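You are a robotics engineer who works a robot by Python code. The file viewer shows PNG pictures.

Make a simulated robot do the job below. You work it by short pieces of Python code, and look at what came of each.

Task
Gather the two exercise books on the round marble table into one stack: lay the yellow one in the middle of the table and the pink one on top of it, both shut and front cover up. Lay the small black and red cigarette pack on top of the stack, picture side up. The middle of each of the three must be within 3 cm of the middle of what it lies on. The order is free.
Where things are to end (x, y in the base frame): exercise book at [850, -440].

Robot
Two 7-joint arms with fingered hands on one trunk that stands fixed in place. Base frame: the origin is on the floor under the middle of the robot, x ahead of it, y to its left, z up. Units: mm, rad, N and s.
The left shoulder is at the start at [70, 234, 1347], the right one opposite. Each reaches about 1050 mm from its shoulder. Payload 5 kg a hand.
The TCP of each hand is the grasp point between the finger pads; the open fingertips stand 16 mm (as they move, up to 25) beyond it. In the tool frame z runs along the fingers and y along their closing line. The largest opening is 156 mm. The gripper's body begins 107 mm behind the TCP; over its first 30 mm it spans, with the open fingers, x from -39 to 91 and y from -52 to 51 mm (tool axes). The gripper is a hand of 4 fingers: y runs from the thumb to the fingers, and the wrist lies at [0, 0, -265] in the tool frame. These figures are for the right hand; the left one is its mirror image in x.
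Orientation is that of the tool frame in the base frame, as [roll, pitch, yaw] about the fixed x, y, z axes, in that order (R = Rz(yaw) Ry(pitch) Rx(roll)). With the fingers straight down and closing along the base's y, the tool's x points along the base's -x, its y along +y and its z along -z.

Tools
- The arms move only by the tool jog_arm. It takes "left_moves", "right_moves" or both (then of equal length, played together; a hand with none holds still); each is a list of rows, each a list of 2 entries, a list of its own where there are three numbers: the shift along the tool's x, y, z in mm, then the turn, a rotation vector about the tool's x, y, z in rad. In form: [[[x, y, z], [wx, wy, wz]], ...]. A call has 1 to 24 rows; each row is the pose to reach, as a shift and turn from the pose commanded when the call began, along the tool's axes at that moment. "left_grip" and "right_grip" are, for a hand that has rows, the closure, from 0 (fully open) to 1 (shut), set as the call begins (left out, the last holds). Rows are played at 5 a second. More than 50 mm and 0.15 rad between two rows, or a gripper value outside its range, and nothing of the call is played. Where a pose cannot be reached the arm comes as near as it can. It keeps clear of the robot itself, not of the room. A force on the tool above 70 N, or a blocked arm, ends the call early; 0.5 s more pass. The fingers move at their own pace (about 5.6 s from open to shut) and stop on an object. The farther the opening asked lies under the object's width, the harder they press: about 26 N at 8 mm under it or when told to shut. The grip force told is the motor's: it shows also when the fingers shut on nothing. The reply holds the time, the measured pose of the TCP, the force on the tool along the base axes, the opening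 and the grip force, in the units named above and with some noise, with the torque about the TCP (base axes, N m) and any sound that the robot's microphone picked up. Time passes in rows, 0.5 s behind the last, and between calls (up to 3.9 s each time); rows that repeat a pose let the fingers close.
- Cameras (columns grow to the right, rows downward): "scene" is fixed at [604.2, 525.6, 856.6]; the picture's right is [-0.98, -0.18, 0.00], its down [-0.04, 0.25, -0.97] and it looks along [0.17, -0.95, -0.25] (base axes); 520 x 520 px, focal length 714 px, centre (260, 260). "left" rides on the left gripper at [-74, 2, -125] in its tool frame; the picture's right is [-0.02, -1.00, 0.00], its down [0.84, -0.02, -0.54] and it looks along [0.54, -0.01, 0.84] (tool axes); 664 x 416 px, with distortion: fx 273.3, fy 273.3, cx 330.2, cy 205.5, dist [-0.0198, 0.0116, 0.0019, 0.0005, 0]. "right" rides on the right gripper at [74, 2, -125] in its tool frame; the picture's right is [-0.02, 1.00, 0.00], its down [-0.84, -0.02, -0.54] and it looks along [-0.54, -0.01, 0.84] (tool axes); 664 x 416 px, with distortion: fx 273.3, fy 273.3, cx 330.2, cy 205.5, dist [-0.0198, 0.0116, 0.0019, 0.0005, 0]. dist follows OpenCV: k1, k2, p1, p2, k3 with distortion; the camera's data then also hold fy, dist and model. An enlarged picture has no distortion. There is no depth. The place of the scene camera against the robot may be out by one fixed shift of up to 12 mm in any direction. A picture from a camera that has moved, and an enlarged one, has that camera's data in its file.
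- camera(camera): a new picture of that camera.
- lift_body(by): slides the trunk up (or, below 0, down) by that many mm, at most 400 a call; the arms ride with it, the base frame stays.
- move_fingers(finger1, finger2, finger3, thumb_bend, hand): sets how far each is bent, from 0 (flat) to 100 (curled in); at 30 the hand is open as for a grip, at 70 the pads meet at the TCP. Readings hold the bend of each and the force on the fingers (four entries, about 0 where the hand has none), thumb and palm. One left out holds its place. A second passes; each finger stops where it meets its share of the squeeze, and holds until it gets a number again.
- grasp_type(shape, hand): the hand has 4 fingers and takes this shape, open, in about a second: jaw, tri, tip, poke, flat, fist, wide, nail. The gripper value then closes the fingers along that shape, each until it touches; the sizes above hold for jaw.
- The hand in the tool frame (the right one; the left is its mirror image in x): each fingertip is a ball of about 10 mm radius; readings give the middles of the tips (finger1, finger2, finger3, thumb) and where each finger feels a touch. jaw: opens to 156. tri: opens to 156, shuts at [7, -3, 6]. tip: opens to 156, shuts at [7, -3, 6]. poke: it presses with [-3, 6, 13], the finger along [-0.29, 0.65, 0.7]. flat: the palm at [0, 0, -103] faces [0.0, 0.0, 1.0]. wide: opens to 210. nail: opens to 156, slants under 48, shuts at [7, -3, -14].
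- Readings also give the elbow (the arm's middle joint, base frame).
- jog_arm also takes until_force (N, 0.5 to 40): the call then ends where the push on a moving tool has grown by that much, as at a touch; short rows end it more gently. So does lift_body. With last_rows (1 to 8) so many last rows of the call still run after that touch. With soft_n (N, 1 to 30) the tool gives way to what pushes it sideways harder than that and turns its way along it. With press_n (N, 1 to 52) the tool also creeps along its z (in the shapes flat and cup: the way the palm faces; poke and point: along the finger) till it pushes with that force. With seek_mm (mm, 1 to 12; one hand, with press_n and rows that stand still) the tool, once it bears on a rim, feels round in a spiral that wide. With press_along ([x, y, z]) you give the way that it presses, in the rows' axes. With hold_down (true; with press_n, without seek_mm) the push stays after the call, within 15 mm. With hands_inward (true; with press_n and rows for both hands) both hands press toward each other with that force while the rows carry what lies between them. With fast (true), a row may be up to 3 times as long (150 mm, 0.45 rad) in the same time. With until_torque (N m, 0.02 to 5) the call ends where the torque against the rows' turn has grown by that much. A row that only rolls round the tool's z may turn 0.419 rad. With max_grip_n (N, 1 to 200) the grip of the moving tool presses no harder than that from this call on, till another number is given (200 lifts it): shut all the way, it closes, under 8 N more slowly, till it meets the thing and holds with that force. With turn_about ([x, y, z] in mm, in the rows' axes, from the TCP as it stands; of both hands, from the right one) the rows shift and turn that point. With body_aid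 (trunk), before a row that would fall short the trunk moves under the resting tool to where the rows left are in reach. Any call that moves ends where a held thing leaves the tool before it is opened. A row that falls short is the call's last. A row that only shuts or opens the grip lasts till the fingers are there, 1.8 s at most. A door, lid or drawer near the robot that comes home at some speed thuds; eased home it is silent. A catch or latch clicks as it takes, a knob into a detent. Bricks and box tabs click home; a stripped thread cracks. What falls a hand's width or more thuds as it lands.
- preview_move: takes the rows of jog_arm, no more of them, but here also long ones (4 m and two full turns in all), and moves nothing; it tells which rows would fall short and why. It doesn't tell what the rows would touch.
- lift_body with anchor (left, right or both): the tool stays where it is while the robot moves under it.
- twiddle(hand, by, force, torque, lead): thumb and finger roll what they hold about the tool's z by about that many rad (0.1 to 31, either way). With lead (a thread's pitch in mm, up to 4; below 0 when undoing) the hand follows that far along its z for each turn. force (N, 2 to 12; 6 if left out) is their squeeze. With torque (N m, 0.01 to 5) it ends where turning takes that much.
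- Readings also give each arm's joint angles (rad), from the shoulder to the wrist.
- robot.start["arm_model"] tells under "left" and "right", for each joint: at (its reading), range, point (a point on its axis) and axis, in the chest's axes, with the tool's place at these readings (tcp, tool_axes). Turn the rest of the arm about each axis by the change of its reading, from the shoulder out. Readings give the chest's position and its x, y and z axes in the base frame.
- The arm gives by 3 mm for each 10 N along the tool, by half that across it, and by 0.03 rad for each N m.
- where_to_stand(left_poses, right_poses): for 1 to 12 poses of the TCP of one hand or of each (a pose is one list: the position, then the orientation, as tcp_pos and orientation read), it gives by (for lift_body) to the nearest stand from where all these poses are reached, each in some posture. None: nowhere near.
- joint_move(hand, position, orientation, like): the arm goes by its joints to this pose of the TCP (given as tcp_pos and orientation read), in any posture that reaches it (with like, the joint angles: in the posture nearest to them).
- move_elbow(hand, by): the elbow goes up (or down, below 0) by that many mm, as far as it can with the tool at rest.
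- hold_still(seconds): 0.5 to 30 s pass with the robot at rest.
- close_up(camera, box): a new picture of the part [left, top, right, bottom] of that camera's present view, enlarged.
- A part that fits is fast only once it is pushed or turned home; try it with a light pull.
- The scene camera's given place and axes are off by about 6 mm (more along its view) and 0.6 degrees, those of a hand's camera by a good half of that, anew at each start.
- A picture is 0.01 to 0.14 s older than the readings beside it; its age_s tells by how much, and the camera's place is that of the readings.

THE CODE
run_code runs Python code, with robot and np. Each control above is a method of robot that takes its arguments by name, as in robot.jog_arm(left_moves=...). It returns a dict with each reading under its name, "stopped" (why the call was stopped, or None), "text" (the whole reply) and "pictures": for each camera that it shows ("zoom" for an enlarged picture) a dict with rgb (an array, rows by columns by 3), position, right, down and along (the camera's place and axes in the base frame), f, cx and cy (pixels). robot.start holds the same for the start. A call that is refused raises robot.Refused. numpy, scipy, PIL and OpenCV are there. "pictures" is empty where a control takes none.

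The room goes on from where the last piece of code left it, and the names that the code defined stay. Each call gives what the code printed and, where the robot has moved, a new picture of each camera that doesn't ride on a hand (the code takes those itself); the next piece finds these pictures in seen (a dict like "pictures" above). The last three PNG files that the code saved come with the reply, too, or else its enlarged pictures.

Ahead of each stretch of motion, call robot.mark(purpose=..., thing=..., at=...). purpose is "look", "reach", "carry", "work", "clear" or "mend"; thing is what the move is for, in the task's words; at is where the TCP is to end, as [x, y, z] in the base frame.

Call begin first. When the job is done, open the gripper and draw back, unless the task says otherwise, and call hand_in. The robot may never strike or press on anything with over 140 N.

Request:
begin()

```text
The code runs in /workdir/runs/start0.
time: 0.0
left_tcp_pos: [452.7, -14.8, 723.9]
left_orientation: [-3.141, 0.0, -3.141]
left_ft_force: [0.2, 0.5, 0.4]
left_torque: [-0.01, 0.03, -0.03]
left_width: 155.9
left_grip_force: 0.1
left_shape: jaw
left_bend: [30.0, 30.0, 30.0, 30.0]
left_finger forces: [0.1, 0.1, 0.0, 0.0, 0.0, 0.0]
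left_fingertips: [[-22.2, 87.6, 6.1], [22.1, 87.9, 6.2], [21.8, -88.7, 6.1], [-21.7, -87.7, 6.0]]
left_joint angles: [-0.08, -0.11, -0.623, 1.627, -0.136, -1.625, 2.182]
left_elbow: [68.3, 175.5, 998.5]
right_tcp_pos: [404.1, -426.1, 786.7]
right_orientation: [3.14, 0.0, 3.141]
right_ft_force: [-0.8, 0.3, 0.6]
right_torque: [0.01, 0.0, 0.03]
right_width: 155.9
right_grip_force: 0.1
right_shape: jaw
right_bend: [30.0, 30.0, 30.0, 30.0]
right_finger forces: [0.0, 0.0, 0.0, 0.1, 0.0, 0.0]
right_fingertips: [[22.5, 86.9, 5.6], [-23.0, 86.8, 6.4], [-22.7, -87.1, 6.2], [21.5, -86.9, 5.1]]
right_joint angles: [-0.295, 0.134, 0.236, 2.019, 0.197, -1.754, -1.724]
right_elbow: [0.6, -286.8, 1005.8]
trunk travel left (down, up): [-733.0, 207.0]
chest position: [1.1, -0.8, 1346.5]
chest axes: [[1.0, 0.0002, -0.0001], [-0.0002, 1.0, 0.0001], [0.0001, -0.0001, 1.0]]
at 0 s; pictures: scene
```

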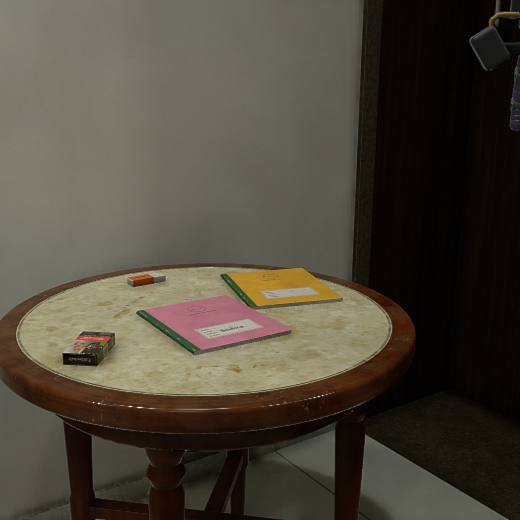

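```python
from PIL import Image
import json
print(robot.start.keys())
for k,v in robot.start.items():
    if k not in('pictures','text'): print(k,v)
s=robot.start['pictures']['scene']
print({k:v for k,v in s.items() if k!='rgb'})
def sv(p,n,sc=1):
    im=Image.fromarray(p['rgb'])
    if sc!=1: im=im.resize((int(im.width*sc),int(im.height*sc)),Image.LANCZOS)
    im.save(n+'.png')
L0=robot.camera(camera='left');R0=robot.camera(camera='right')
print(L0['pictures'].keys())
pl=L0['pictures']['left'];pr=R0['pictures']['right']
print({k:v for k,v in pl.items() if k!='rgb'});print({k:v for k,v in pr.items() if k!='rgb'})
sv(pl,'l0',1.5);sv(pr,'r0',1.5)
Z=robot.close_up(camera='scene',box=[0,150,440,520]); z0=Z['pictures']['zoom']
print({k:v for k,v in z0.items() if k!='rgb'},z0['rgb'].shape)
sv(z0,'z0')
```

```text
dict_keys(['stopped', 'text', 'time', 'left_tcp_pos', 'left_orientation', 'left_ft_force', 'left_torque', 'left_width', 'left_grip_force', 'left_shape', 'left_bend', 'left_finger forces', 'left_fingertips', 'left_joint angles', 'left_elbow', 'right_tcp_pos', 'right_orientation', 'right_ft_force', 'right_torque', 'right_width', 'right_grip_force', 'right_shape', 'right_bend', 'right_finger forces', 'right_fingertips', 'right_joint angles', 'right_elbow', 'trunk travel left (down, up)', 'chest position', 'chest axes', 'pictures', 'arm_model'])
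stopped None
time 0.0
left_tcp_pos [452.7, -14.8, 723.9]
left_orientation [-3.141, 0.0, -3.141]
left_ft_force [0.2, 0.5, 0.4]
left_torque [-0.01, 0.03, -0.03]
left_width 155.9
left_grip_force 0.1
left_shape jaw
left_bend [30.0, 30.0, 30.0, 30.0]
left_finger forces [0.1, 0.1, 0.0, 0.0, 0.0, 0.0]
left_fingertips [[-22.2, 87.6, 6.1], [22.1, 87.9, 6.2], [21.8, -88.7, 6.1], [-21.7, -87.7, 6.0]]
left_joint angles [-0.08, -0.11, -0.623, 1.627, -0.136, -1.625, 2.182]
left_elbow [68.3, 175.5, 998.5]
right_tcp_pos [404.1, -426.1, 786.7]
right_orientation [3.14, 0.0, 3.141]
right_ft_force [-0.8, 0.3, 0.6]
right_torque [0.01, 0.0, 0.03]
right_width 155.9
right_grip_force 0.1
right_shape jaw
right_bend [30.0, 30.0, 30.0, 30.0]
right_finger forces [0.0, 0.0, 0.0, 0.1, 0.0, 0.0]
right_fingertips [[22.5, 86.9, 5.6], [-23.0, 86.8, 6.4], [-22.7, -87.1, 6.2], [21.5, -86.9, 5.1]]
right_joint angles [-0.295, 0.134, 0.236, 2.019, 0.197, -1.754, -1.724]
right_elbow [0.6, -286.8, 1005.8]
trunk travel left (down, up) [-733.0, 207.0]
chest position [1.1, -0.8, 1346.5]
chest axes [[1.0, 0.0002, -0.0001], [-0.0002, 1.0, 0.0001], [0.0001, -0.0001, 1.0]]
arm_model {'left': {'at': [-0.08046, -0.11065, -0.62326, 1.62682, -0.13683, -1.62508, 2.18219], 'range': [[-1.15192, 2.96706], [-0.40143, 2.56563], [-2.56563, 2.56563], [0.03491, 2.51327], [-2.86234, 2.86234], [-2.00713, 2.00713], [-3.00197, 3.00197]], 'point': [[69.9, 157.2, 0.1], [69.9, 233.8, 0.1], [61.5, 222.1, -104.4], [68.6, 175.9, -348.1], [178.0, 93.7, -373.2], [452.0, -15.4, -357.6], [452.0, -15.4, -412.6]], 'axis': [[0.0, -1.0, 0.0001], [0.9968, 0.0, -0.0803], [0.0798, 0.1105, 0.9907], [-0.5746, -0.807, 0.1363], [-0.8177, 0.573, -0.0545], [-0.5739, -0.8189, 0.0002], [0.0, 0.0003, 1.0]], 'slides': [False, False, False, False, False, False, False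], 'tcp': [452.0, -15.4, -622.2], 'tool_axes': [[-1.0, -0.0002, 0.0], [-0.0002, 1.0, -0.0003], [0.0, -0.0003, -1.0]]}, 'right': {'at': [-0.29548, 0.13474, 0.23527, 2.01882, 0.1974, -1.7544, -1.72421], 'range': [[-1.15192, 2.96706], [-0.40143, 2.56563], [-2.56563, 2.56563], [0.03491, 2.51327], [-2.86234, 2.86234], [-2.00713, 2.00713], [-3.00197, 3.00197]], 'point': [[69.9, -156.8, 0.1], [69.9, -233.4, 0.1], [39.5, -247.6, -99.8], [-0.6, -288.2, -341.3], [135.6, -315.8, -348.3], [404.5, -425.9, -295.8], [404.5, -426.0, -350.8]], 'axis': [[0.0, -1.0, 0.0001], [-0.9567, 0.0, 0.2911], [-0.2884, -0.1344, -0.948], [-0.1851, -0.9636, 0.1929], [0.9717, -0.1501, 0.1826], [-0.1526, -0.9883, 0.0001], [0.0, -0.0001, -1.0]], 'slides': [False, False, False, False, False, False, False], 'tcp': [404.5, -426.0, -560.4], 'tool_axes': [[-1.0, -0.0002, 0.0], [-0.0002, 1.0, -0.0001], [0.0, -0.0001, -1.0]]}}
{'position': array([604.2, 525.6, 856.6]), 'right': array([-0.9841, -0.1774,  0.    ]), 'down': array([-0.0447,  0.2478, -0.9678]), 'along': array([ 0.1717, -0.9524, -0.2518]), 'f': 714.3, 'cx': 260.0, 'cy': 260.0, 'age_s': 0.034}
dict_keys(['left'])
{'position': array([526.9, -13.2, 848.7]), 'right': array([ 2.550e-02, -9.997e-01, -5.000e-04]), 'down': array([-0.8391, -0.0217,  0.5436]), 'along': array([-0.5434, -0.0134, -0.8394]), 'f': 273.3, 'cx': 330.2, 'cy': 205.5, 'fy': 273.3, 'dist': array([-0.0198,  0.0116,  0.0019,  0.0005,  0.    ]), 'model': 'radial', 'age_s': 0.041}
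{'position': array([ 332.1, -423.6,  911. ]), 'right': array([ 2.500e-02,  9.997e-01, -6.000e-04]), 'down': array([ 0.8388, -0.0207,  0.5441]), 'along': array([ 0.5439, -0.0141, -0.839 ]), 'f': 273.3, 'cx': 330.2, 'cy': 205.5, 'fy': 273.3, 'dist': array([-0.0198,  0.0116,  0.0019,  0.0005,  0.    ]), 'model': 'radial', 'age_s': 0.024}
{'position': array([604.2, 525.6, 856.6]), 'right': array([-0.9841, -0.1774,  0.    ]), 'down': array([-0.0447,  0.2478, -0.9678]), 'along': array([ 0.1717, -0.9524, -0.2518]), 'f': 844.2, 'cx': 307.3, 'cy': 212.7, 'age_s': 0.034} (520, 520, 3)
at 0 s; pictures: l0.png, r0.png, z0.png
```

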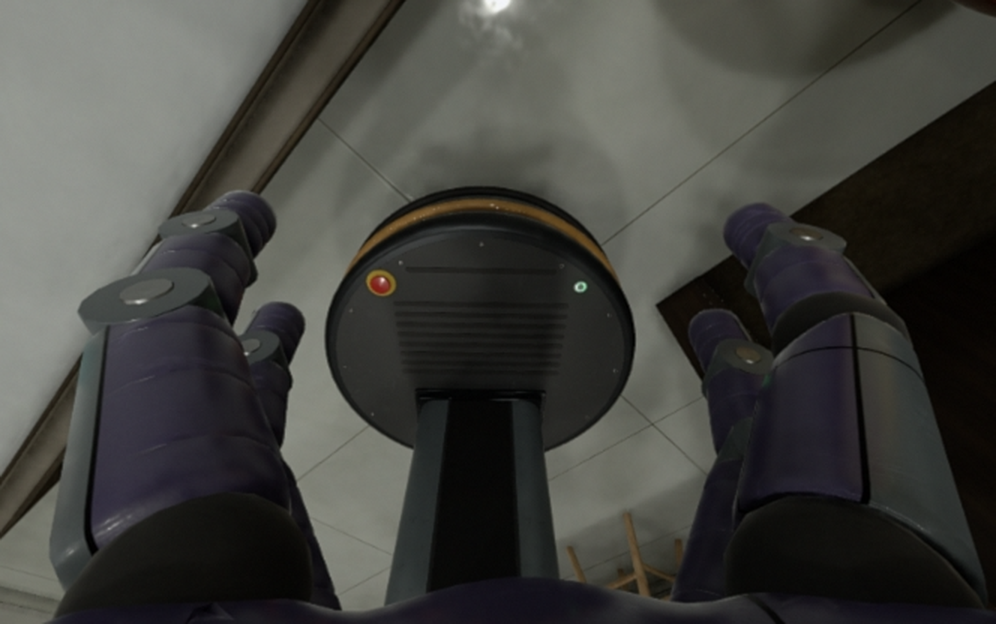

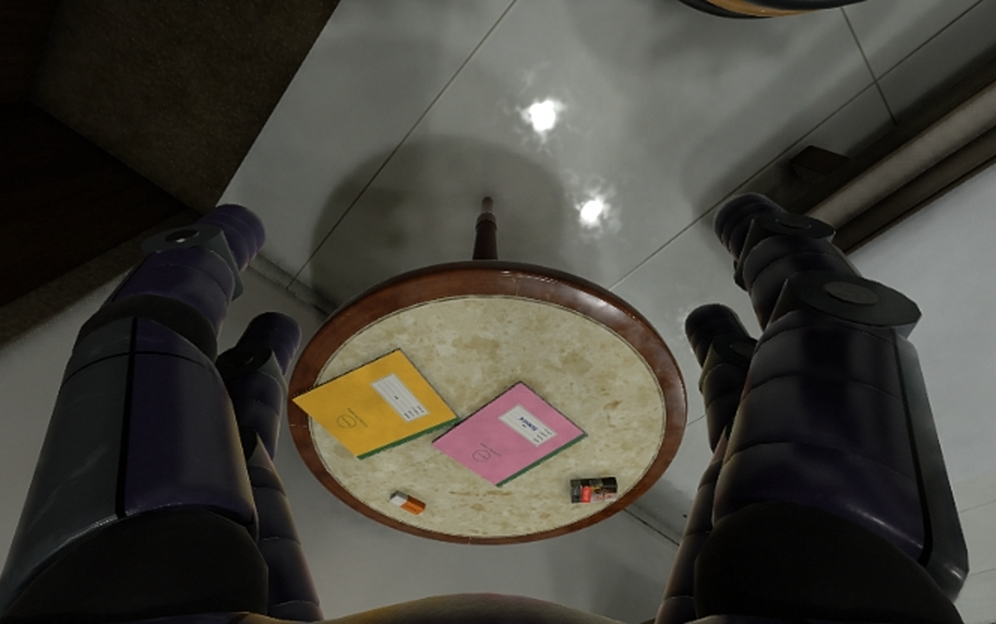

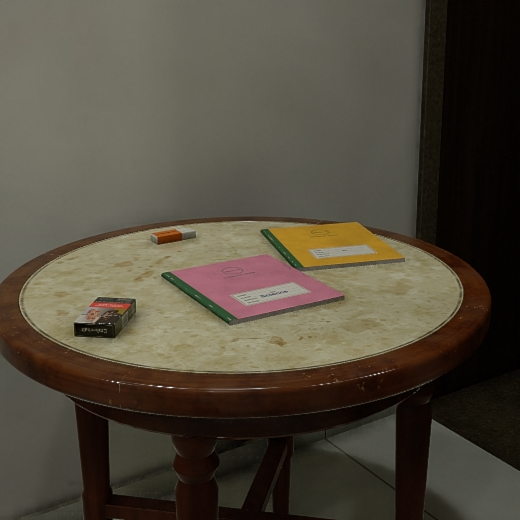

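```python
def cu(cam,box,n=None,sc=1):
    p=robot.close_up(camera=cam,box=box)['pictures']['zoom']
    if n: sv(p,n,sc)
    return p
zs1=cu('scene',[125,220,305,400],'zs1',2)
zs2=cu('scene',[205,210,365,370],'zs2',2)
zr=cu('right',[180,170,470,370],'zr',2)
for p in(zs1,zs2,zr): print({k:v for k,v in p.items() if k!='rgb'},p['rgb'].shape)
```

```text
{'position': array([604.2, 525.6, 856.6]), 'right': array([-0.9841, -0.1774,  0.    ]), 'down': array([-0.0447,  0.2478, -0.9678]), 'along': array([ 0.1717, -0.9524, -0.2518]), 'f': 2063.7, 'cx': 390.0, 'cy': 115.6, 'age_s': 0.034} (520, 520, 3)
{'position': array([604.2, 525.6, 856.6]), 'right': array([-0.9841, -0.1774,  0.    ]), 'down': array([-0.0447,  0.2478, -0.9678]), 'along': array([ 0.1717, -0.9524, -0.2518]), 'f': 2321.6, 'cx': 178.8, 'cy': 162.5, 'age_s': 0.034} (520, 520, 3)
{'position': array([ 332.1, -423.6,  911. ]), 'right': array([ 2.500e-02,  9.997e-01, -6.000e-04]), 'down': array([ 0.8388, -0.0207,  0.5441]), 'along': array([ 0.5439, -0.0141, -0.839 ]), 'f': 564.1, 'cx': 343.1, 'cy': 74.0, 'age_s': 0.024} (415, 664, 3)
at 0 s; pictures: zs1.png, zs2.png, zr.png
```

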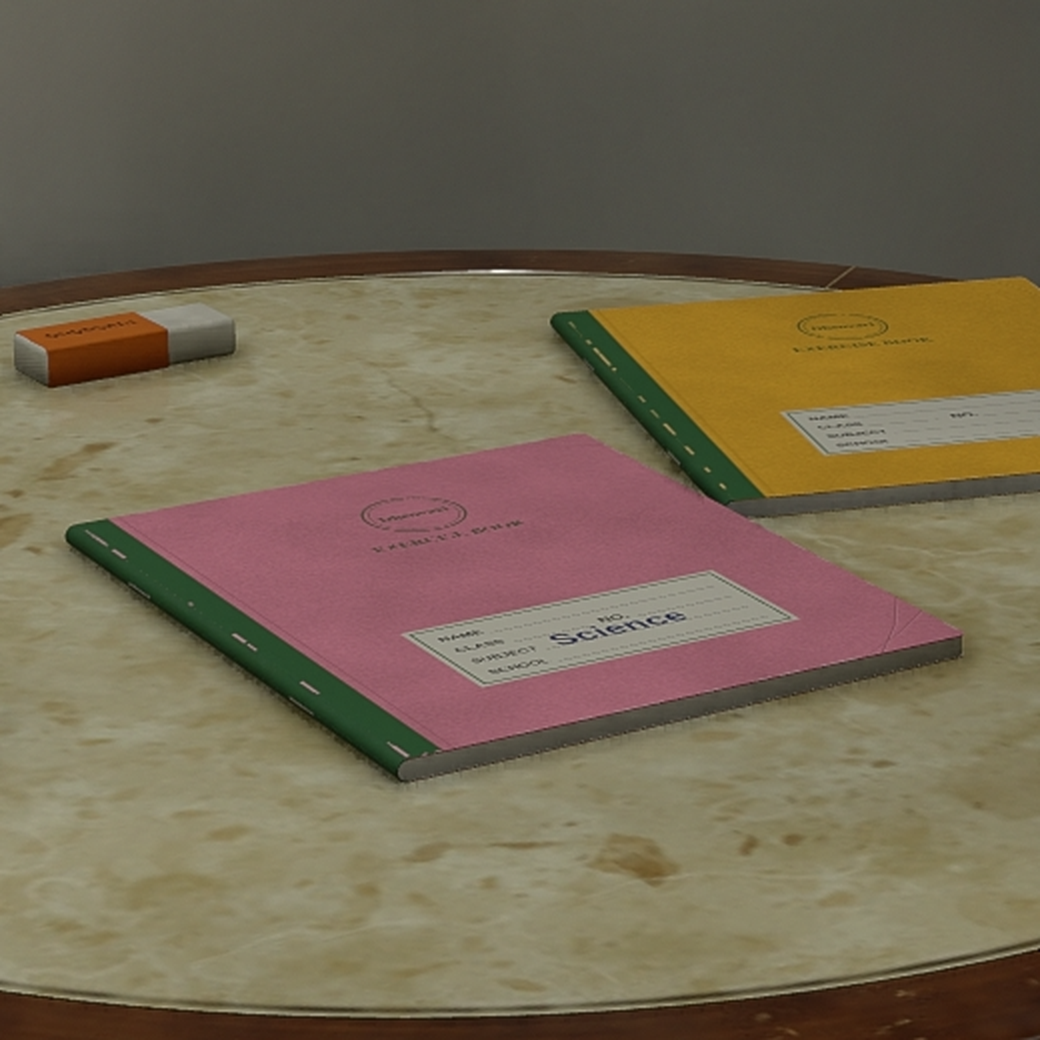

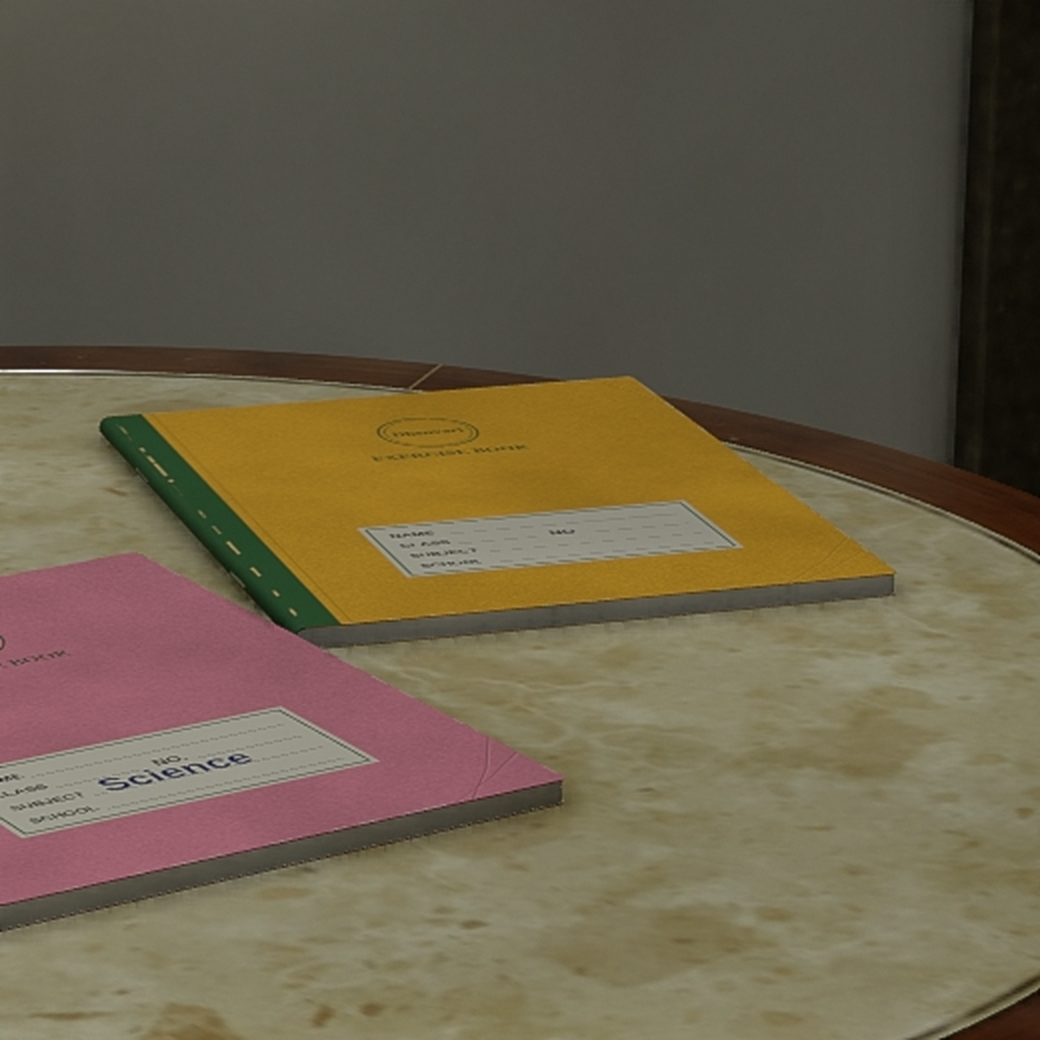

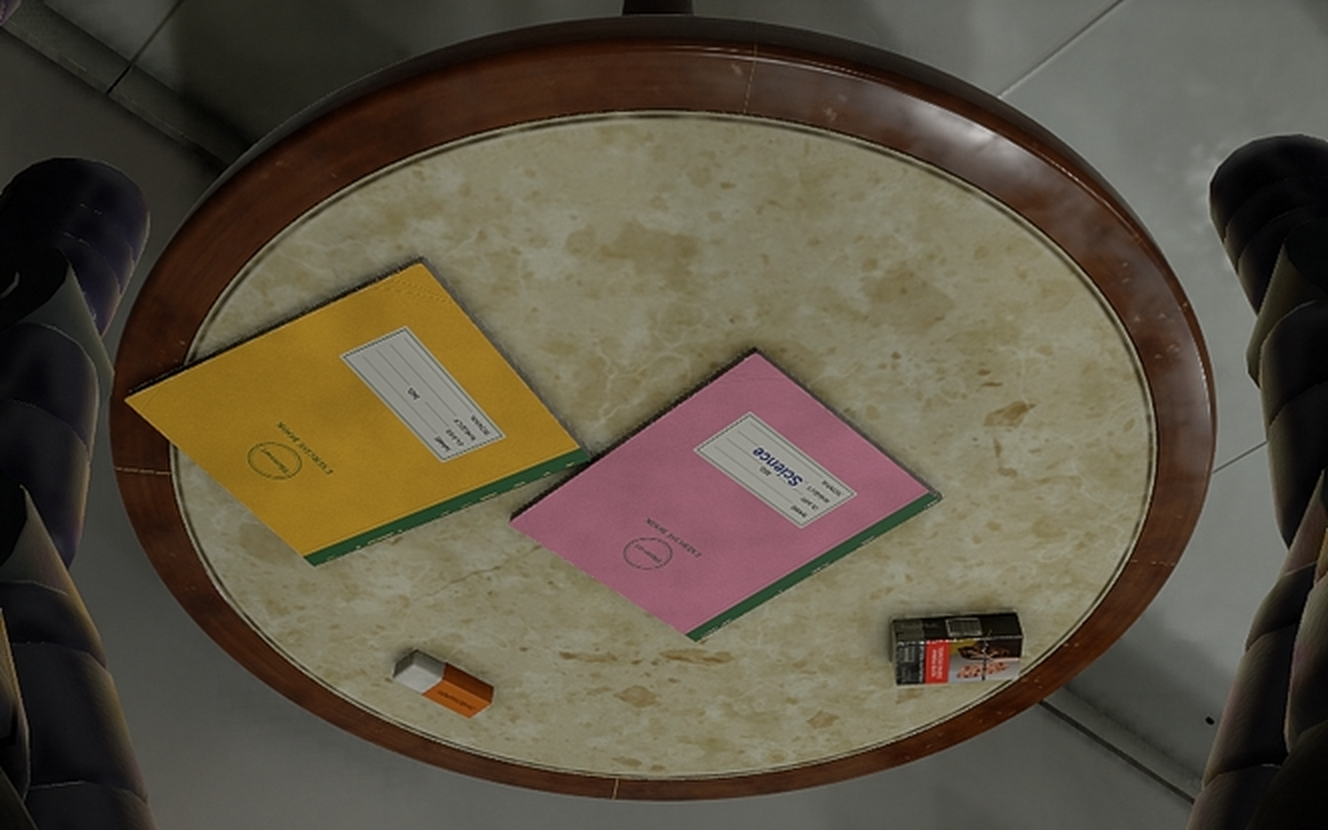

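```python
np.set_printoptions(precision=1,suppress=True)
def ray(p,u,v,sc=1):
    u/=sc;v/=sc
    if 'dist' in p and p.get('dist') is not None and np.any(p['dist']):
        import cv2
        K=np.array([[p['f'],0,p['cx']],[0,p.get('fy',p['f']),p['cy']],[0,0,1.]])
        x,y=cv2.undistortPoints(np.array([[[u,v]]],float),K,np.array(p['dist'],float))[0,0]
    else:
        x=(u-p['cx'])/p['f'];y=(v-p['cy'])/p['f']
    d=np.array(p['along'])+x*np.array(p['right'])+y*np.array(p['down'])
    return np.array(p['position'],float),d/np.linalg.norm(d)
def tri(*rs):
    A=np.zeros((3,3));b=np.zeros(3)
    for o,d in rs:
        M=np.eye(3)-np.outer(d,d);A+=M;b+=M@o
    X=np.linalg.solve(A,b)
    return X,[float(np.round(np.linalg.norm(np.cross(X-o,d)),1)) for o,d in rs]
def onz(r,z):
    o,d=r;return o+d*(z-o[2])/d[2]
def proj(p,X,sc=1):
    q=np.array(X,float)-p['position'];z=q@p['along'];x=q@p['right']/z;y=q@p['down']/z
    if 'dist' in p and np.any(p['dist']):
        k1,k2,p1,p2,k3=p['dist'];r2=x*x+y*y;f=1+k1*r2+k2*r2*r2
        x,y=x*f+2*p1*x*y+p2*(r2+2*x*x),y*f+p1*(r2+2*y*y)+2*p2*x*y
    return np.array([x*p['f']+p['cx'],y*p['f']+p['cy']])*sc
pts={'P_br':((zs1,961,636),(zr,755,351)),'P_tr':((zs1,587,433),(zr,510,522)),'P_tl':((zs1,69,525),(zr,695,642)),'P_bl':((zs1,402,762),(zr,941,497)),
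'Y_br':((zs2,894,573),(zr,421,262)),'Y_tr':((zs2,631,376),(zr,125,400)),'Y_tl':((zs2,102,419),(zr,313,566)),'Y_bl':((zs2,300,630),(zr,591,459))}
for k,(a,b) in pts.items():
    print(k,*tri(ray(*a,2),ray(*b,2)))
zp=cu('scene',[45,305,135,395],'zp',2)
zp2=cu('right',[365,305,430,345],'zp2',1.5)
zrim=cu('scene',[330,280,430,380],'zrim',2)
```

```text
P_br [ 721.6 -401.   507.6] [7.8, 7.8]
P_tr [ 844.4 -534.3  509.4] [8.5, 8.5]
P_tl [ 958.8 -434.9  508.4] [8.8, 8.8]
P_bl [ 832.6 -299.1  506.8] [8.4, 8.4]
Y_br [ 661.1 -555.2  509.4] [7.8, 7.8]
Y_tr [ 745.5 -717.5  510.3] [8.4, 8.4]
Y_tl [ 881.6 -651.2  508.4] [9.0, 9.0]
Y_bl [ 795.3 -486.3  508.6] [7.9, 7.9]
at 0 s; pictures: zp.png, zp2.png, zrim.png
```

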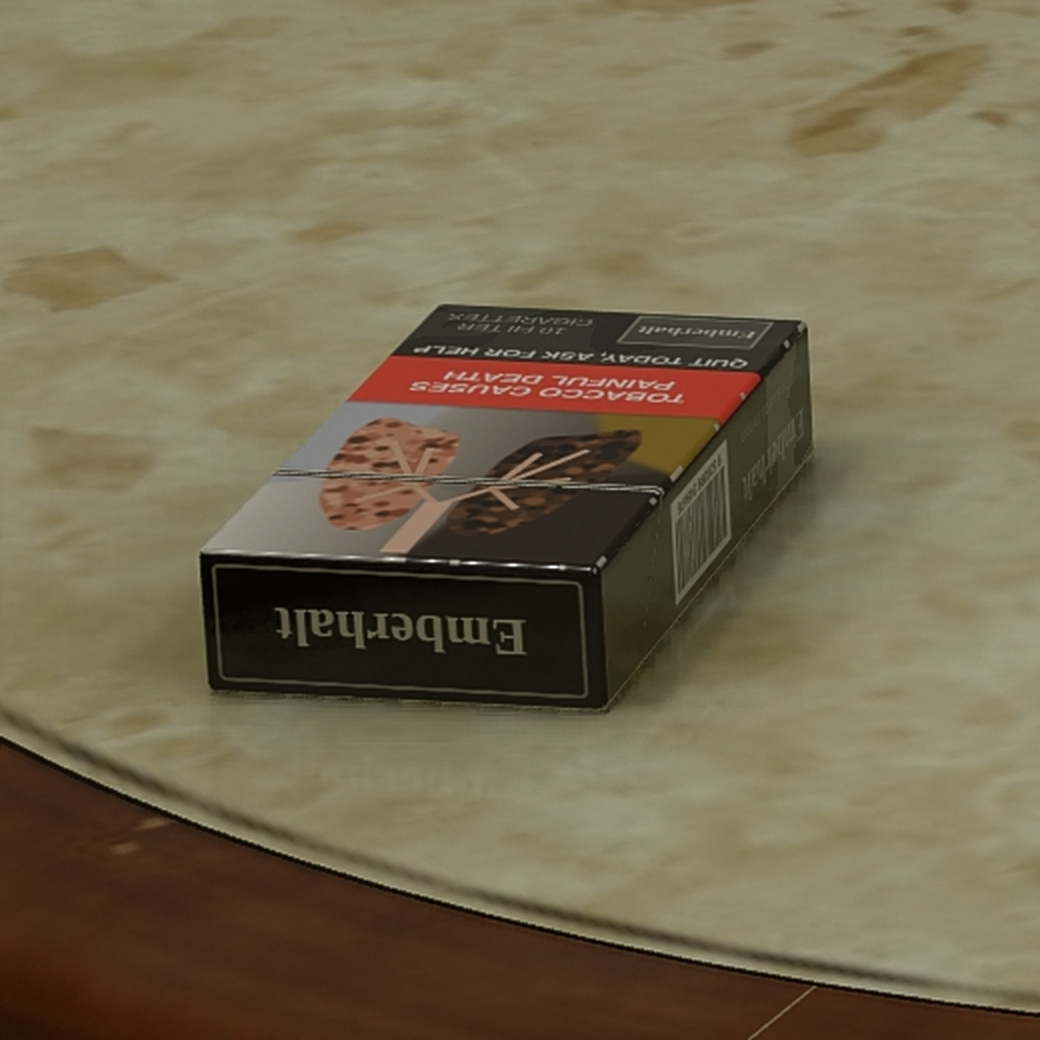

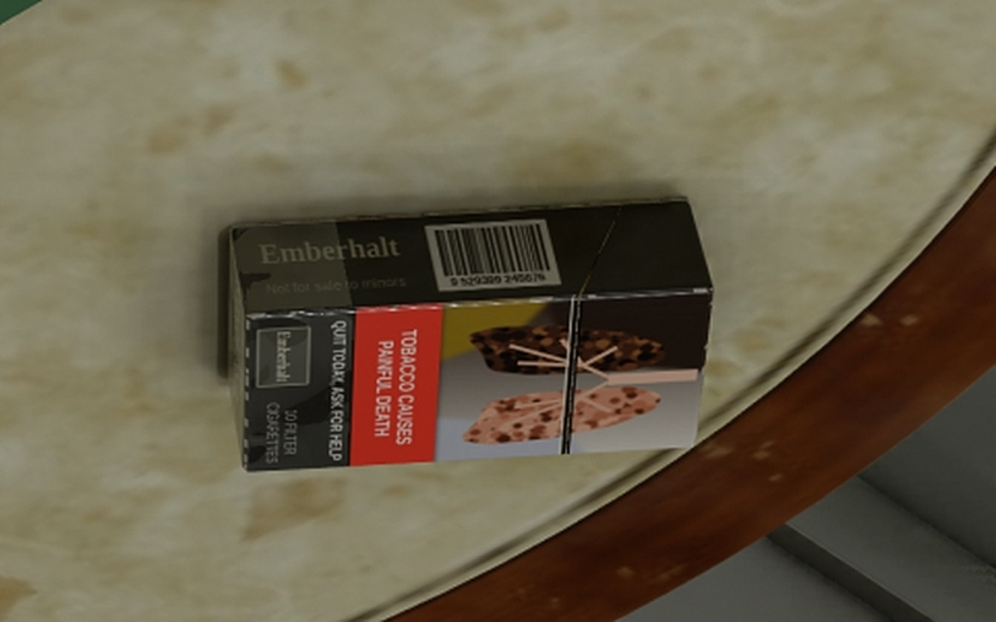

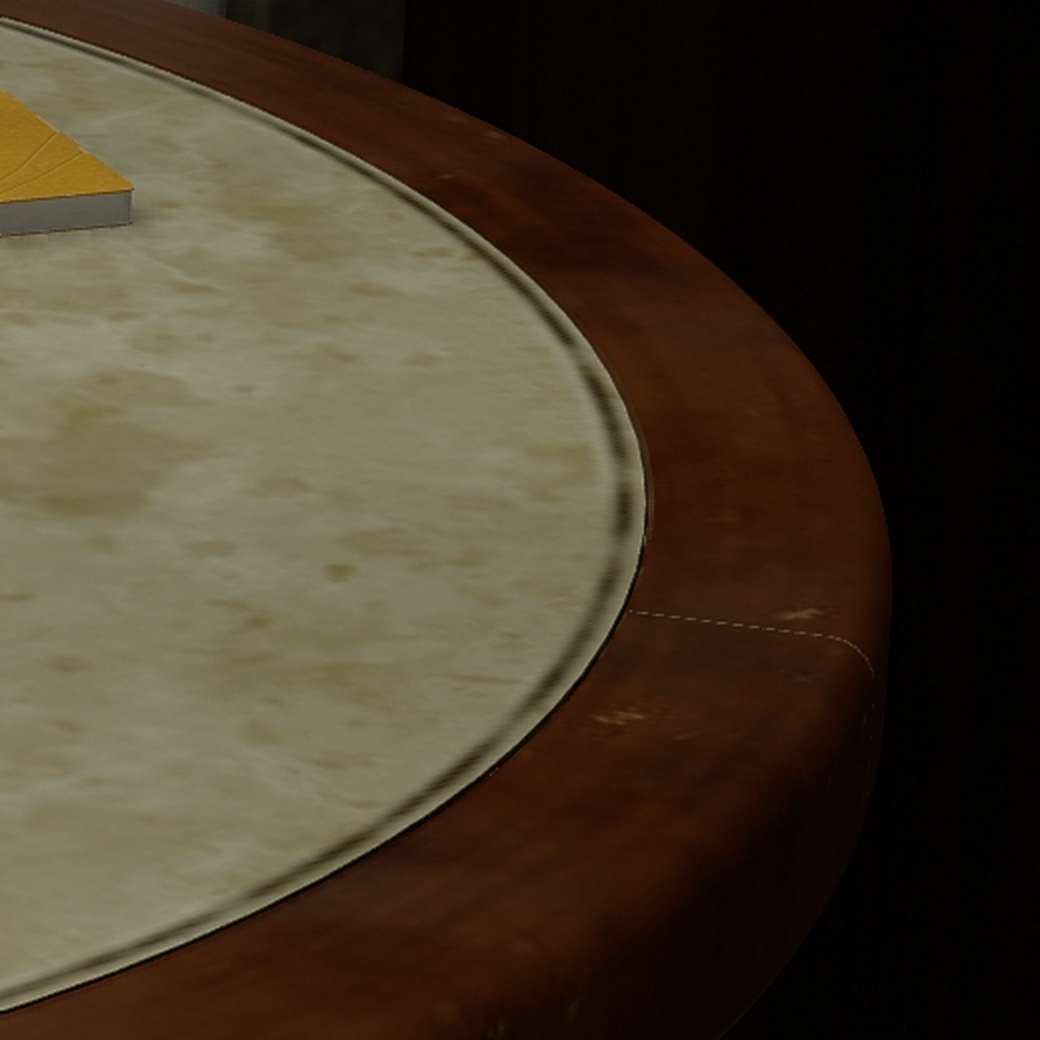

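```python
import cv2
from scipy.optimize import least_squares
def topview(p,z,x0=500,x1=1200,y0=-790,y1=-90,s=1.5):
    # image: up = +x, left = +y
    W=int((y1-y0)*s);H=int((x1-x0)*s)
    yy=y1-(np.arange(W)+.5)/s;xx=x1-(np.arange(H)+.5)/s
    Y,X=np.meshgrid(yy,xx)
    q=np.stack([X,Y,np.full_like(X,z)],-1)-p['position']
    zz=q@p['along'];x=q@p['right']/zz;y=q@p['down']/zz
    if 'dist' in p and np.any(p['dist']):
        k1,k2,p1,p2,k3=p['dist'];r2=x*x+y*y;f=1+k1*r2+k2*r2*r2
        x,y=x*f+2*p1*x*y+p2*(r2+2*x*x),y*f+p1*(r2+2*y*y)+2*p2*x*y
    u=x*p['f']+p['cx']-.5;v=y*p['f']+p['cy']-.5
    u[zz<=0]=-10
    return cv2.remap(p['rgb'],u.astype('f4'),v.astype('f4'),cv2.INTER_CUBIC)
def circ(P):
    r=least_squares(lambda c:np.hypot(P[:,0]-c[0],P[:,1]-c[1])-c[2],[850,-440,260],loss='soft_l1')
    return r.x,np.median(abs(r.fun))
def marble_edge(p):
    im=p['rgb'].astype(float)
    m=((im[...,1]>0.8*im[...,0])&(im[...,1]>60)&(im[...,2]<0.88*im[...,1])).astype('u1')
    m=cv2.morphologyEx(m,cv2.MORPH_CLOSE,np.ones((5,5),'u1'))
    n,l,st,_=cv2.connectedComponentsWithStats(m)
    c=proj(p,[700,-330,500]).astype(int)
    m=(l==l[c[1],c[0]]).astype('u1')
    cs,_=cv2.findContours(m,cv2.RETR_EXTERNAL,cv2.CHAIN_APPROX_NONE)
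    return cv2.convexHull(max(cs,key=len))[:,0]+.5
for nm,p in(('scene',z0),('right',zr)):
    E=marble_edge(p)
    for z in(480,490,500,510):
        P=np.array([onz(ray(p,*e),z) for e in E]);print(nm,z,*circ(P),len(E))
Image.fromarray(np.hstack([topview(z0,500,s=1),topview(zr,500,s=1)])).save('tv.png')
```

```text
scene 480 [  685.6 -2731.2  2431.7] 66.5097681829734 55
scene 490 [  683.2 -2644.8  2367.2] 64.74921725166905 55
scene 500 [  680.9 -2558.4  2302.7] 62.98868744968513 55
scene 510 [  678.5 -2471.9  2238.1] 61.228224950985805 55
right 480 [ 870.4 -450.6  279. ] 0.49808923958337914 94
right 490 [ 857.9 -450.   272.6] 0.48686941047927235 94
right 500 [ 845.4 -449.3  266.1] 0.4756337740986396 94
right 510 [ 832.9 -448.7  259.6] 0.46438210119194423 94
at 0 s; pictures: tv.png
```

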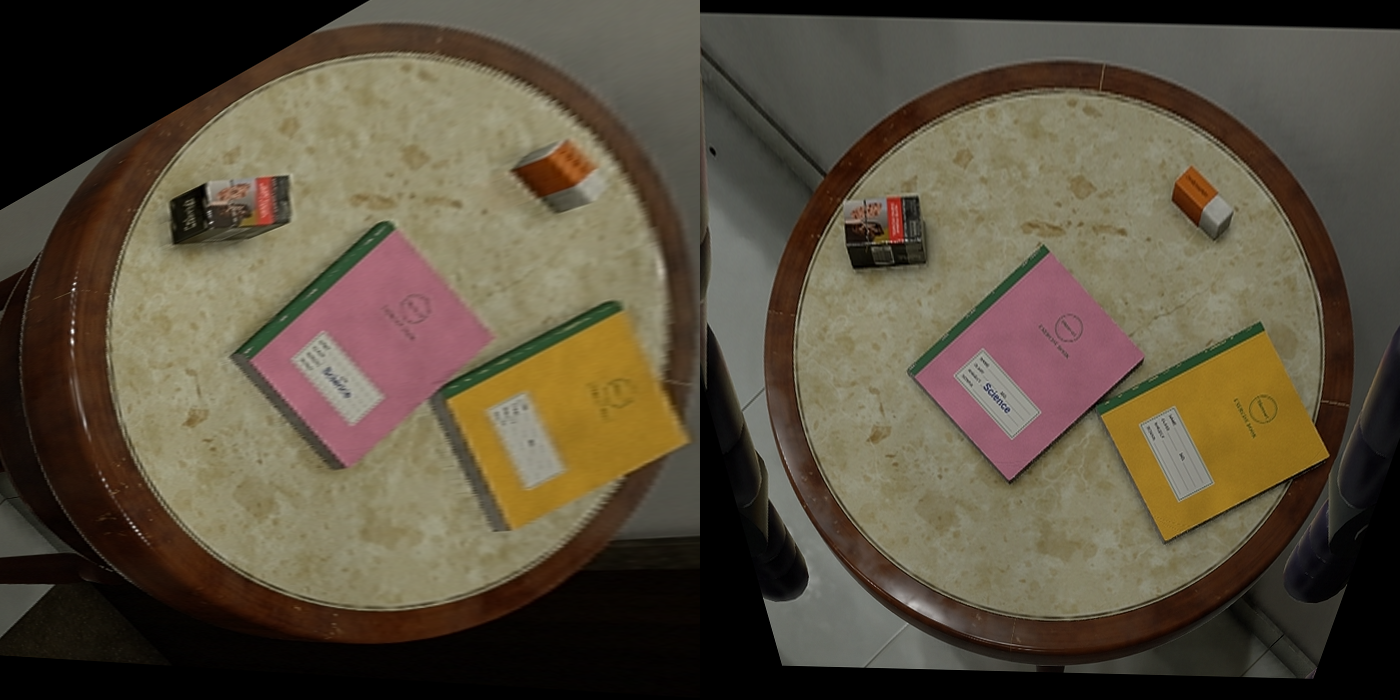

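```python
from scipy.spatial.transform import Rotation as Ro, Slerp
print('left wall',[onz(ray(pl,u,v,1.5),0) for u,v in[(0,545),(270,190),(405,0)]])
print('far walls',[onz(ray(pr,u,v,1.5),0) for u,v in[(996,55),(830,205),(260,265),(320,310),(620,510),(680,560),(340,0),(220,200)]])
for k,(a,b) in {'k1':((zp,442,305),(zp2,245,471)),'k2':((zp,806,321),(zp2,246,314)),'k3':((zp,599,571),(zp2,712,288)),'k4':((zp,200,551),(zp2,696,447))}.items():
    print(k,*tri(ray(*a,2),ray(*b,1.5)),onz(ray(*b,1.5),516))
for k,(a,b) in pts.items(): print(k,onz(ray(*b,2),505.5))
def Rdown(head,tilt):
    # right hand, camera on the far/top side; tilt from vertical
    h=np.radians(head);t=np.radians(tilt)
    f=np.array([np.cos(h),np.sin(h),0]);z=f*np.sin(t)+np.array([0,0,-np.cos(t)]);x=f*np.cos(t)+np.array([0,0,np.sin(t)])
    return np.column_stack([x,np.cross(z,x),z])
def Rside(head,pitch):
    h=np.radians(head);t=np.radians(pitch)
    f=np.array([np.cos(h),np.sin(h),0]);z=f*np.cos(t)+np.array([0,0,-np.sin(t)]);y=f*np.sin(t)+np.array([0,0,np.cos(t)])
    return np.column_stack([np.cross(y,z),y,z])
def pose6(p,R): return [float(a) for a in list(p)+list(Ro.from_matrix(R).as_euler('xyz'))]
LP=[pose6([640,-200,503],Rside(-47,0)),pose6([802,-388,550],Rside(-47,20)),pose6([790,-375,535],Rside(-47,28)),pose6([570,-125,503],Rside(-47,0))]
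RP=[pose6([850,-417,530],Rdown(-10,30)),pose6([700,-254,530],Rdown(-10,30)),pose6([785,-603,530],Rdown(-25,30)),pose6([890,-473,545],Rdown(10,35)),pose6([962,-275,510],Rdown(3,40)),pose6([962,-275,590],Rdown(3,40))]
print(robot.where_to_stand(left_poses=LP)['text'])
print(robot.where_to_stand(right_poses=RP)['text'])
zh=cu('scene',[390,0,520,130],'zh',1.5)
```

```text
left wall [array([-1170. ,  1885.1,     0. ]), array([260.6, 452. ,   0. ]), array([587.8, 139.9,   0. ])]
far walls [array([374.2, 517.6,   0. ]), array([658.2, 334.2,   0. ]), array([  778.9, -1022.5,     0. ]), array([ 916.3, -906.4,   -0. ]), array([1872.1,   24.1,    0. ]), array([2269.1,  345.2,    0. ]), array([ 255.8, -701.1,    0. ]), array([  612.2, -1058.8,     0. ])]
k1 [ 989.6 -312.6  518.6] [8.4, 8.4] [ 977.8 -313.2  516. ]
k2 [ 946.6 -315.8  518.4] [8.4, 8.4] [ 935.  -316.3  516. ]
k3 [ 941.2 -242.4  518. ] [8.0, 8.0] [ 930.  -243.7  516. ]
k4 [ 984.8 -239.   518.2] [8.2, 8.2] [ 972.8 -240.4  516. ]
P_br [ 713.1 -400.   505.5]
P_tr [ 835.8 -532.6  505.5]
P_tl [ 947.3 -434.   505.5]
P_bl [ 821.1 -299.5  505.5]
Y_br [ 654.3 -553.5  505.5]
Y_tr [ 738.5 -715.4  505.5]
Y_tl [ 870.7 -647.9  505.5]
Y_bl [ 787.1 -484.9  505.5]
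by: -600.0
by: -600.0
at 0 s; pictures: scene, zh.png
```

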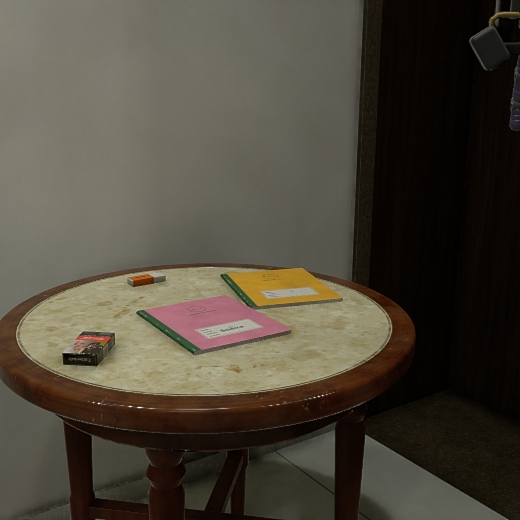

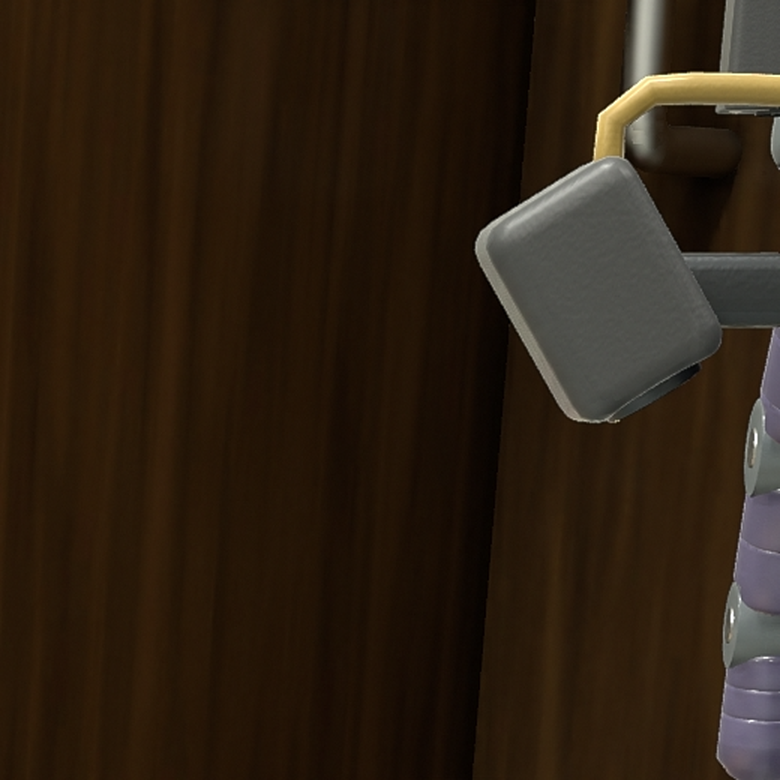

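```python
za=cu('left',[0,0,400,250],'za',1.6)
zb=cu('right',[404,0,664,330],'zb',1.6)
a=topview(pl,0,-600,1200,-900,900,.45);b=topview(pr,0,-600,1200,-900,900,.45)
Image.fromarray((255*(np.hstack([a,b])/255.)**.7).astype('u1')).save('tv.png')
```

```text
at 0 s; pictures: za.png, zb.png, tv.png
```

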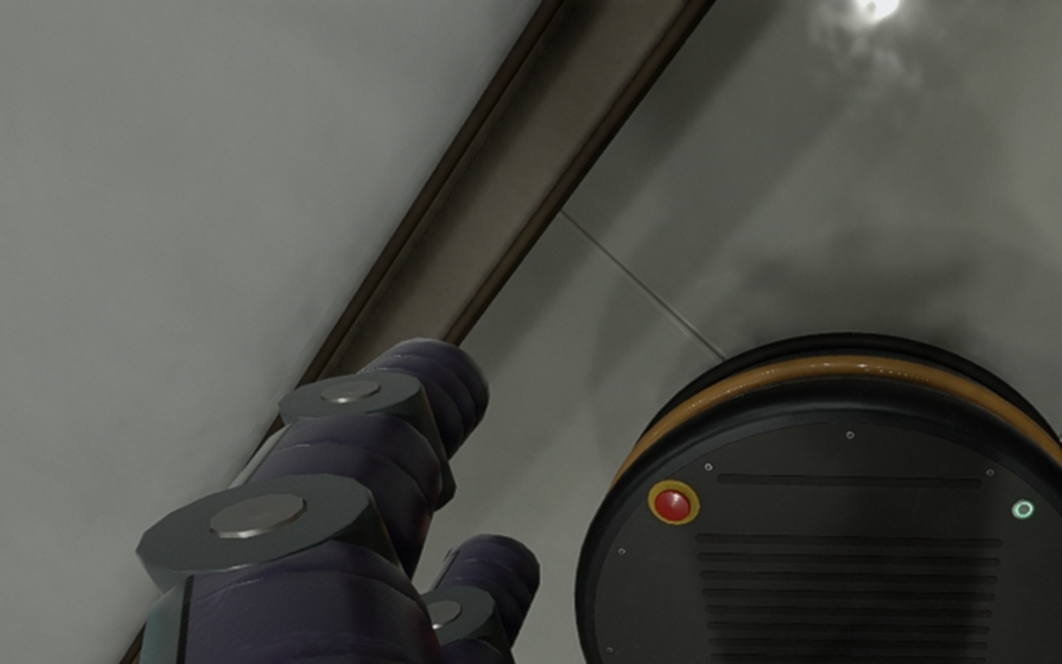

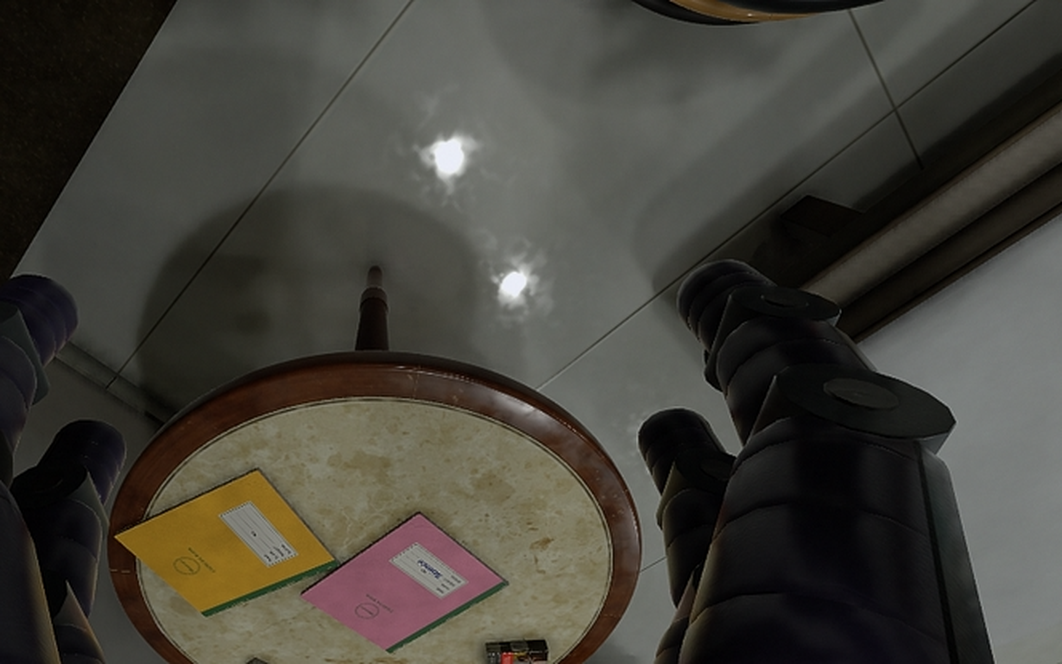

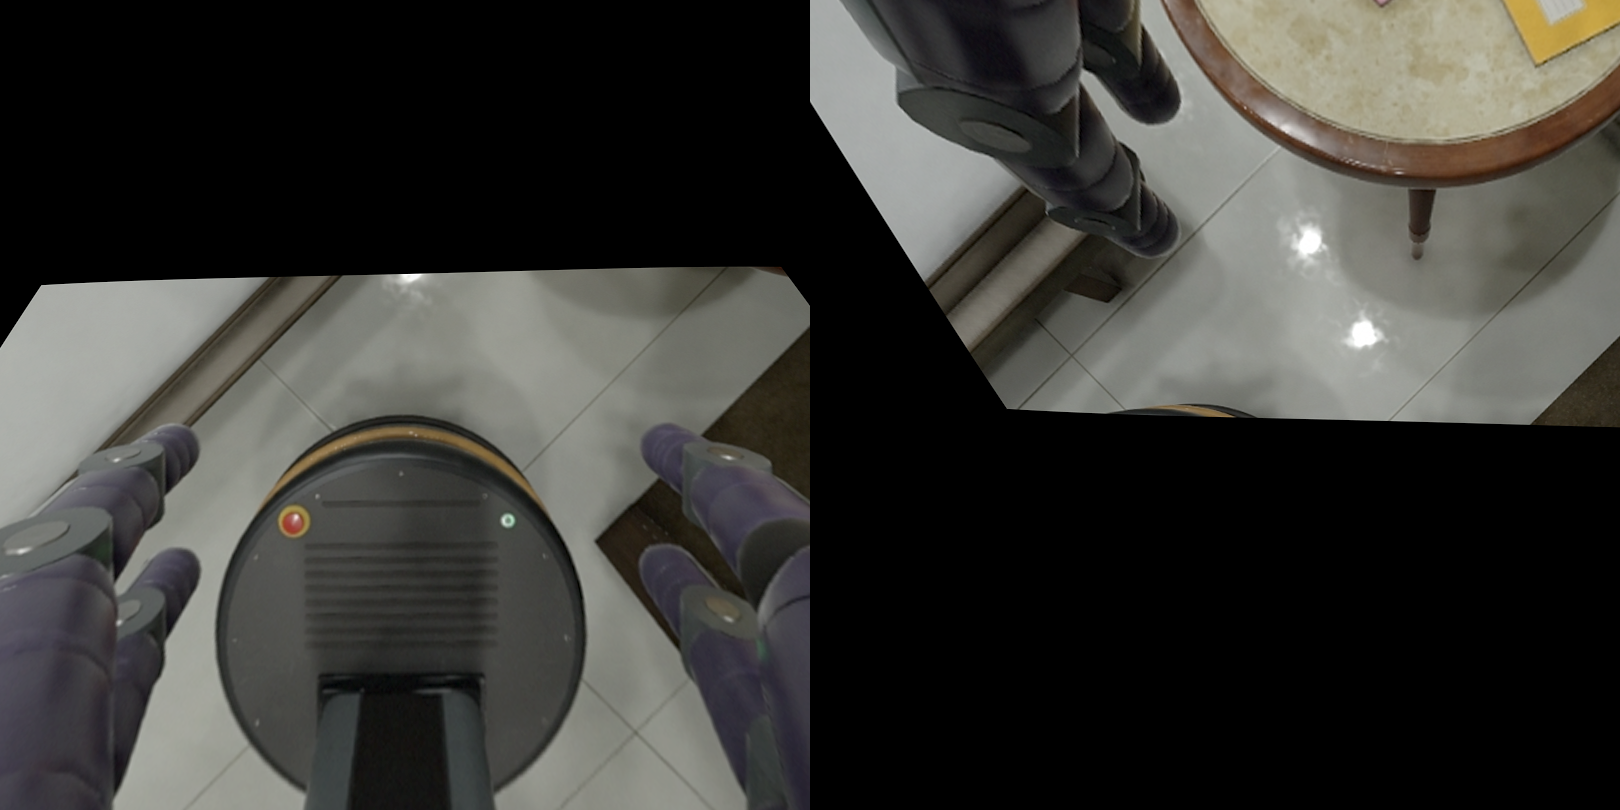

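```python
S={'r':robot.start}
def cur(h,r=None):
    r=r or S['r'];return np.array(r[h+'_tcp_pos'],float),Ro.from_euler('xyz',r[h+'_orientation']).as_matrix()
def rows(h,poses,base=None):
    p0,R0=base or cur(h);out=[];prev=np.zeros(3)
    for p,R in poses:
        w=Ro.from_matrix(R0.T@R).as_rotvec();n=np.linalg.norm(w)
        if n>1:
            w2=w*(n-2*np.pi)/n
            if np.linalg.norm(w2-prev)<np.linalg.norm(w-prev): w=w2
        prev=w
        out.append([[float(a) for a in R0.T@(np.array(p)-p0)],[float(a) for a in w]])
    return out
def ease(n,k=3):
    v=np.minimum(1,np.minimum((np.arange(n)+1)/k,(n-np.arange(n))/k));return np.cumsum(v)/v.sum()
def line(a,b,n,k=3):
    sl=Slerp([0,1],Ro.from_matrix([a[1],b[1]]))
    return [(np.array(a[0])*(1-s)+np.array(b[0],float)*s,sl(min(s,1)).as_matrix()) for s in ease(n,k)]
def bez(P,Ra,Rb,n,k=3,r0=0,r1=1):
    P=np.array(P,float);ts=np.linspace(0,1,400)
    def B(t):
        Q=P.copy()
        while len(Q)>1: Q=Q[:-1]*(1-t)+Q[1:]*t
        return Q[0]
    C=np.array([B(t) for t in ts]);L=np.r_[0,np.cumsum(np.linalg.norm(np.diff(C,axis=0),axis=1))];L/=L[-1]
    sl=Slerp([0,1],Ro.from_matrix([Ra,Rb]))
    return [(B(np.interp(s,L,ts)),sl(np.clip((s-r0)/(r1-r0),0,1)).as_matrix()) for s in ease(n,k)]
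def steps(h,poses):
    q=[cur(h)]+poses
    return round(max(np.linalg.norm(a[0]-b[0]) for a,b in zip(q,q[1:])),1),round(max(Ro.from_matrix(a[1].T@b[1]).magnitude() for a,b in zip(q,q[1:])),3)
def tips(h,r=None):
    r=r or S['r'];p,R=cur(h,r);return p+np.array(r[h+'_fingertips'])@R.T
def rep(r,hs=('left','right')):
    S['r']=r;print('t',r['time'],'stopped',r['stopped'],'chest',r['chest position'])
    extra=[l for l in r['text'].split('\n') if not l.startswith(('left_','right_','time','trunk','chest'))]
    if extra: print(extra)
    for h in hs:
        print(' ',h,{k[len(h)+1:]:v for k,v in r.items() if k.startswith(h+'_')})
    return r
pR,RR=cur('right');pL,RL=cur('left')
PINK0=np.mean([onz(ray(*pts[k][1],2),504) for k in pts if k[0]=='P'],0);YEL0=np.mean([onz(ray(*pts[k][1],2),504) for k in pts if k[0]=='Y'],0)
print(PINK0,YEL0)
gR=np.array([842,-413,805.])
PR=[(pR+(gR-pR)*s,Ro.from_rotvec([0,-np.radians(30)*s,0]).as_matrix()@Ro.from_rotvec([0,0,-np.pi*s]).as_matrix()@RR) for s in ease(24,3)]
PL=line((pL,RL),([545,-95,715],Rside(-47,0)),24)
print(np.round(PR[-1][1]-Rdown(0,30),2).max(),steps('right',PR),steps('left',PL))
print(robot.preview_move(left_moves=rows('left',PL),right_moves=rows('right',PR))['text'])
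for (a,A),(b,B) in list(zip(PL,PR))[::3]: print(a,a-265*A[:,2],b,b-265*B[:,2])
```

```text
[ 831.2 -416.5  504. ] [ 764.2 -601.1  504. ]
-0.0 (np.float64(19.9), 0.145) (np.float64(5.6), 0.119)
every row is in reach
left fingertips at the last pose, as now bent (base frame): [[532.0, -115.0, 804.0], [565.0, -85.0, 804.0], [565.0, -85.0, 628.0], [532.0, -115.0, 628.0]]
right fingertips at the last pose, as now bent (base frame): [[864.0, -500.0, 811.0], [826.0, -500.0, 789.0], [826.0, -326.0, 788.0], [865.0, -326.0, 810.0]]
[454.1 -16.  723.8] [446.9 -18.6 988.7] [ 410.7 -425.9  787. ] [ 408.6 -426.3 1052. ]
[465.3 -25.7 722.7] [399.2 -42.7 978.7] [ 463.8 -424.3  789.2] [ 444.7 -424.7 1053.5]
[477.9 -36.7 721.5] [347.9 -53.1 951.8] [ 523.5 -422.5  791.7] [ 485.5 -422.8 1053.9]
[490.5 -47.6 720.3] [306.9 -45.9 911.3] [ 583.2 -420.7  794.2] [ 526.5 -420.9 1053. ]
[503.  -58.5 719. ] [282.9 -23.5 862.3] [ 643.  -419.   796.7] [ 567.9 -418.9 1050.8]
[515.6 -69.5 717.8] [280.5  10.1 810.7] [ 702.7 -417.2  799.2] [ 609.7 -416.9 1047.3]
[528.2 -80.4 716.6] [301.7  49.1 762.9] [ 762.4 -415.4  801.7] [ 652.1 -415.  1042.6]
[540.8 -91.4 715.4] [345.3  87.3 724.7] [ 822.1 -413.6  804.2] [ 695.  -413.2 1036.7]
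at 0 s; pictures: scene
```

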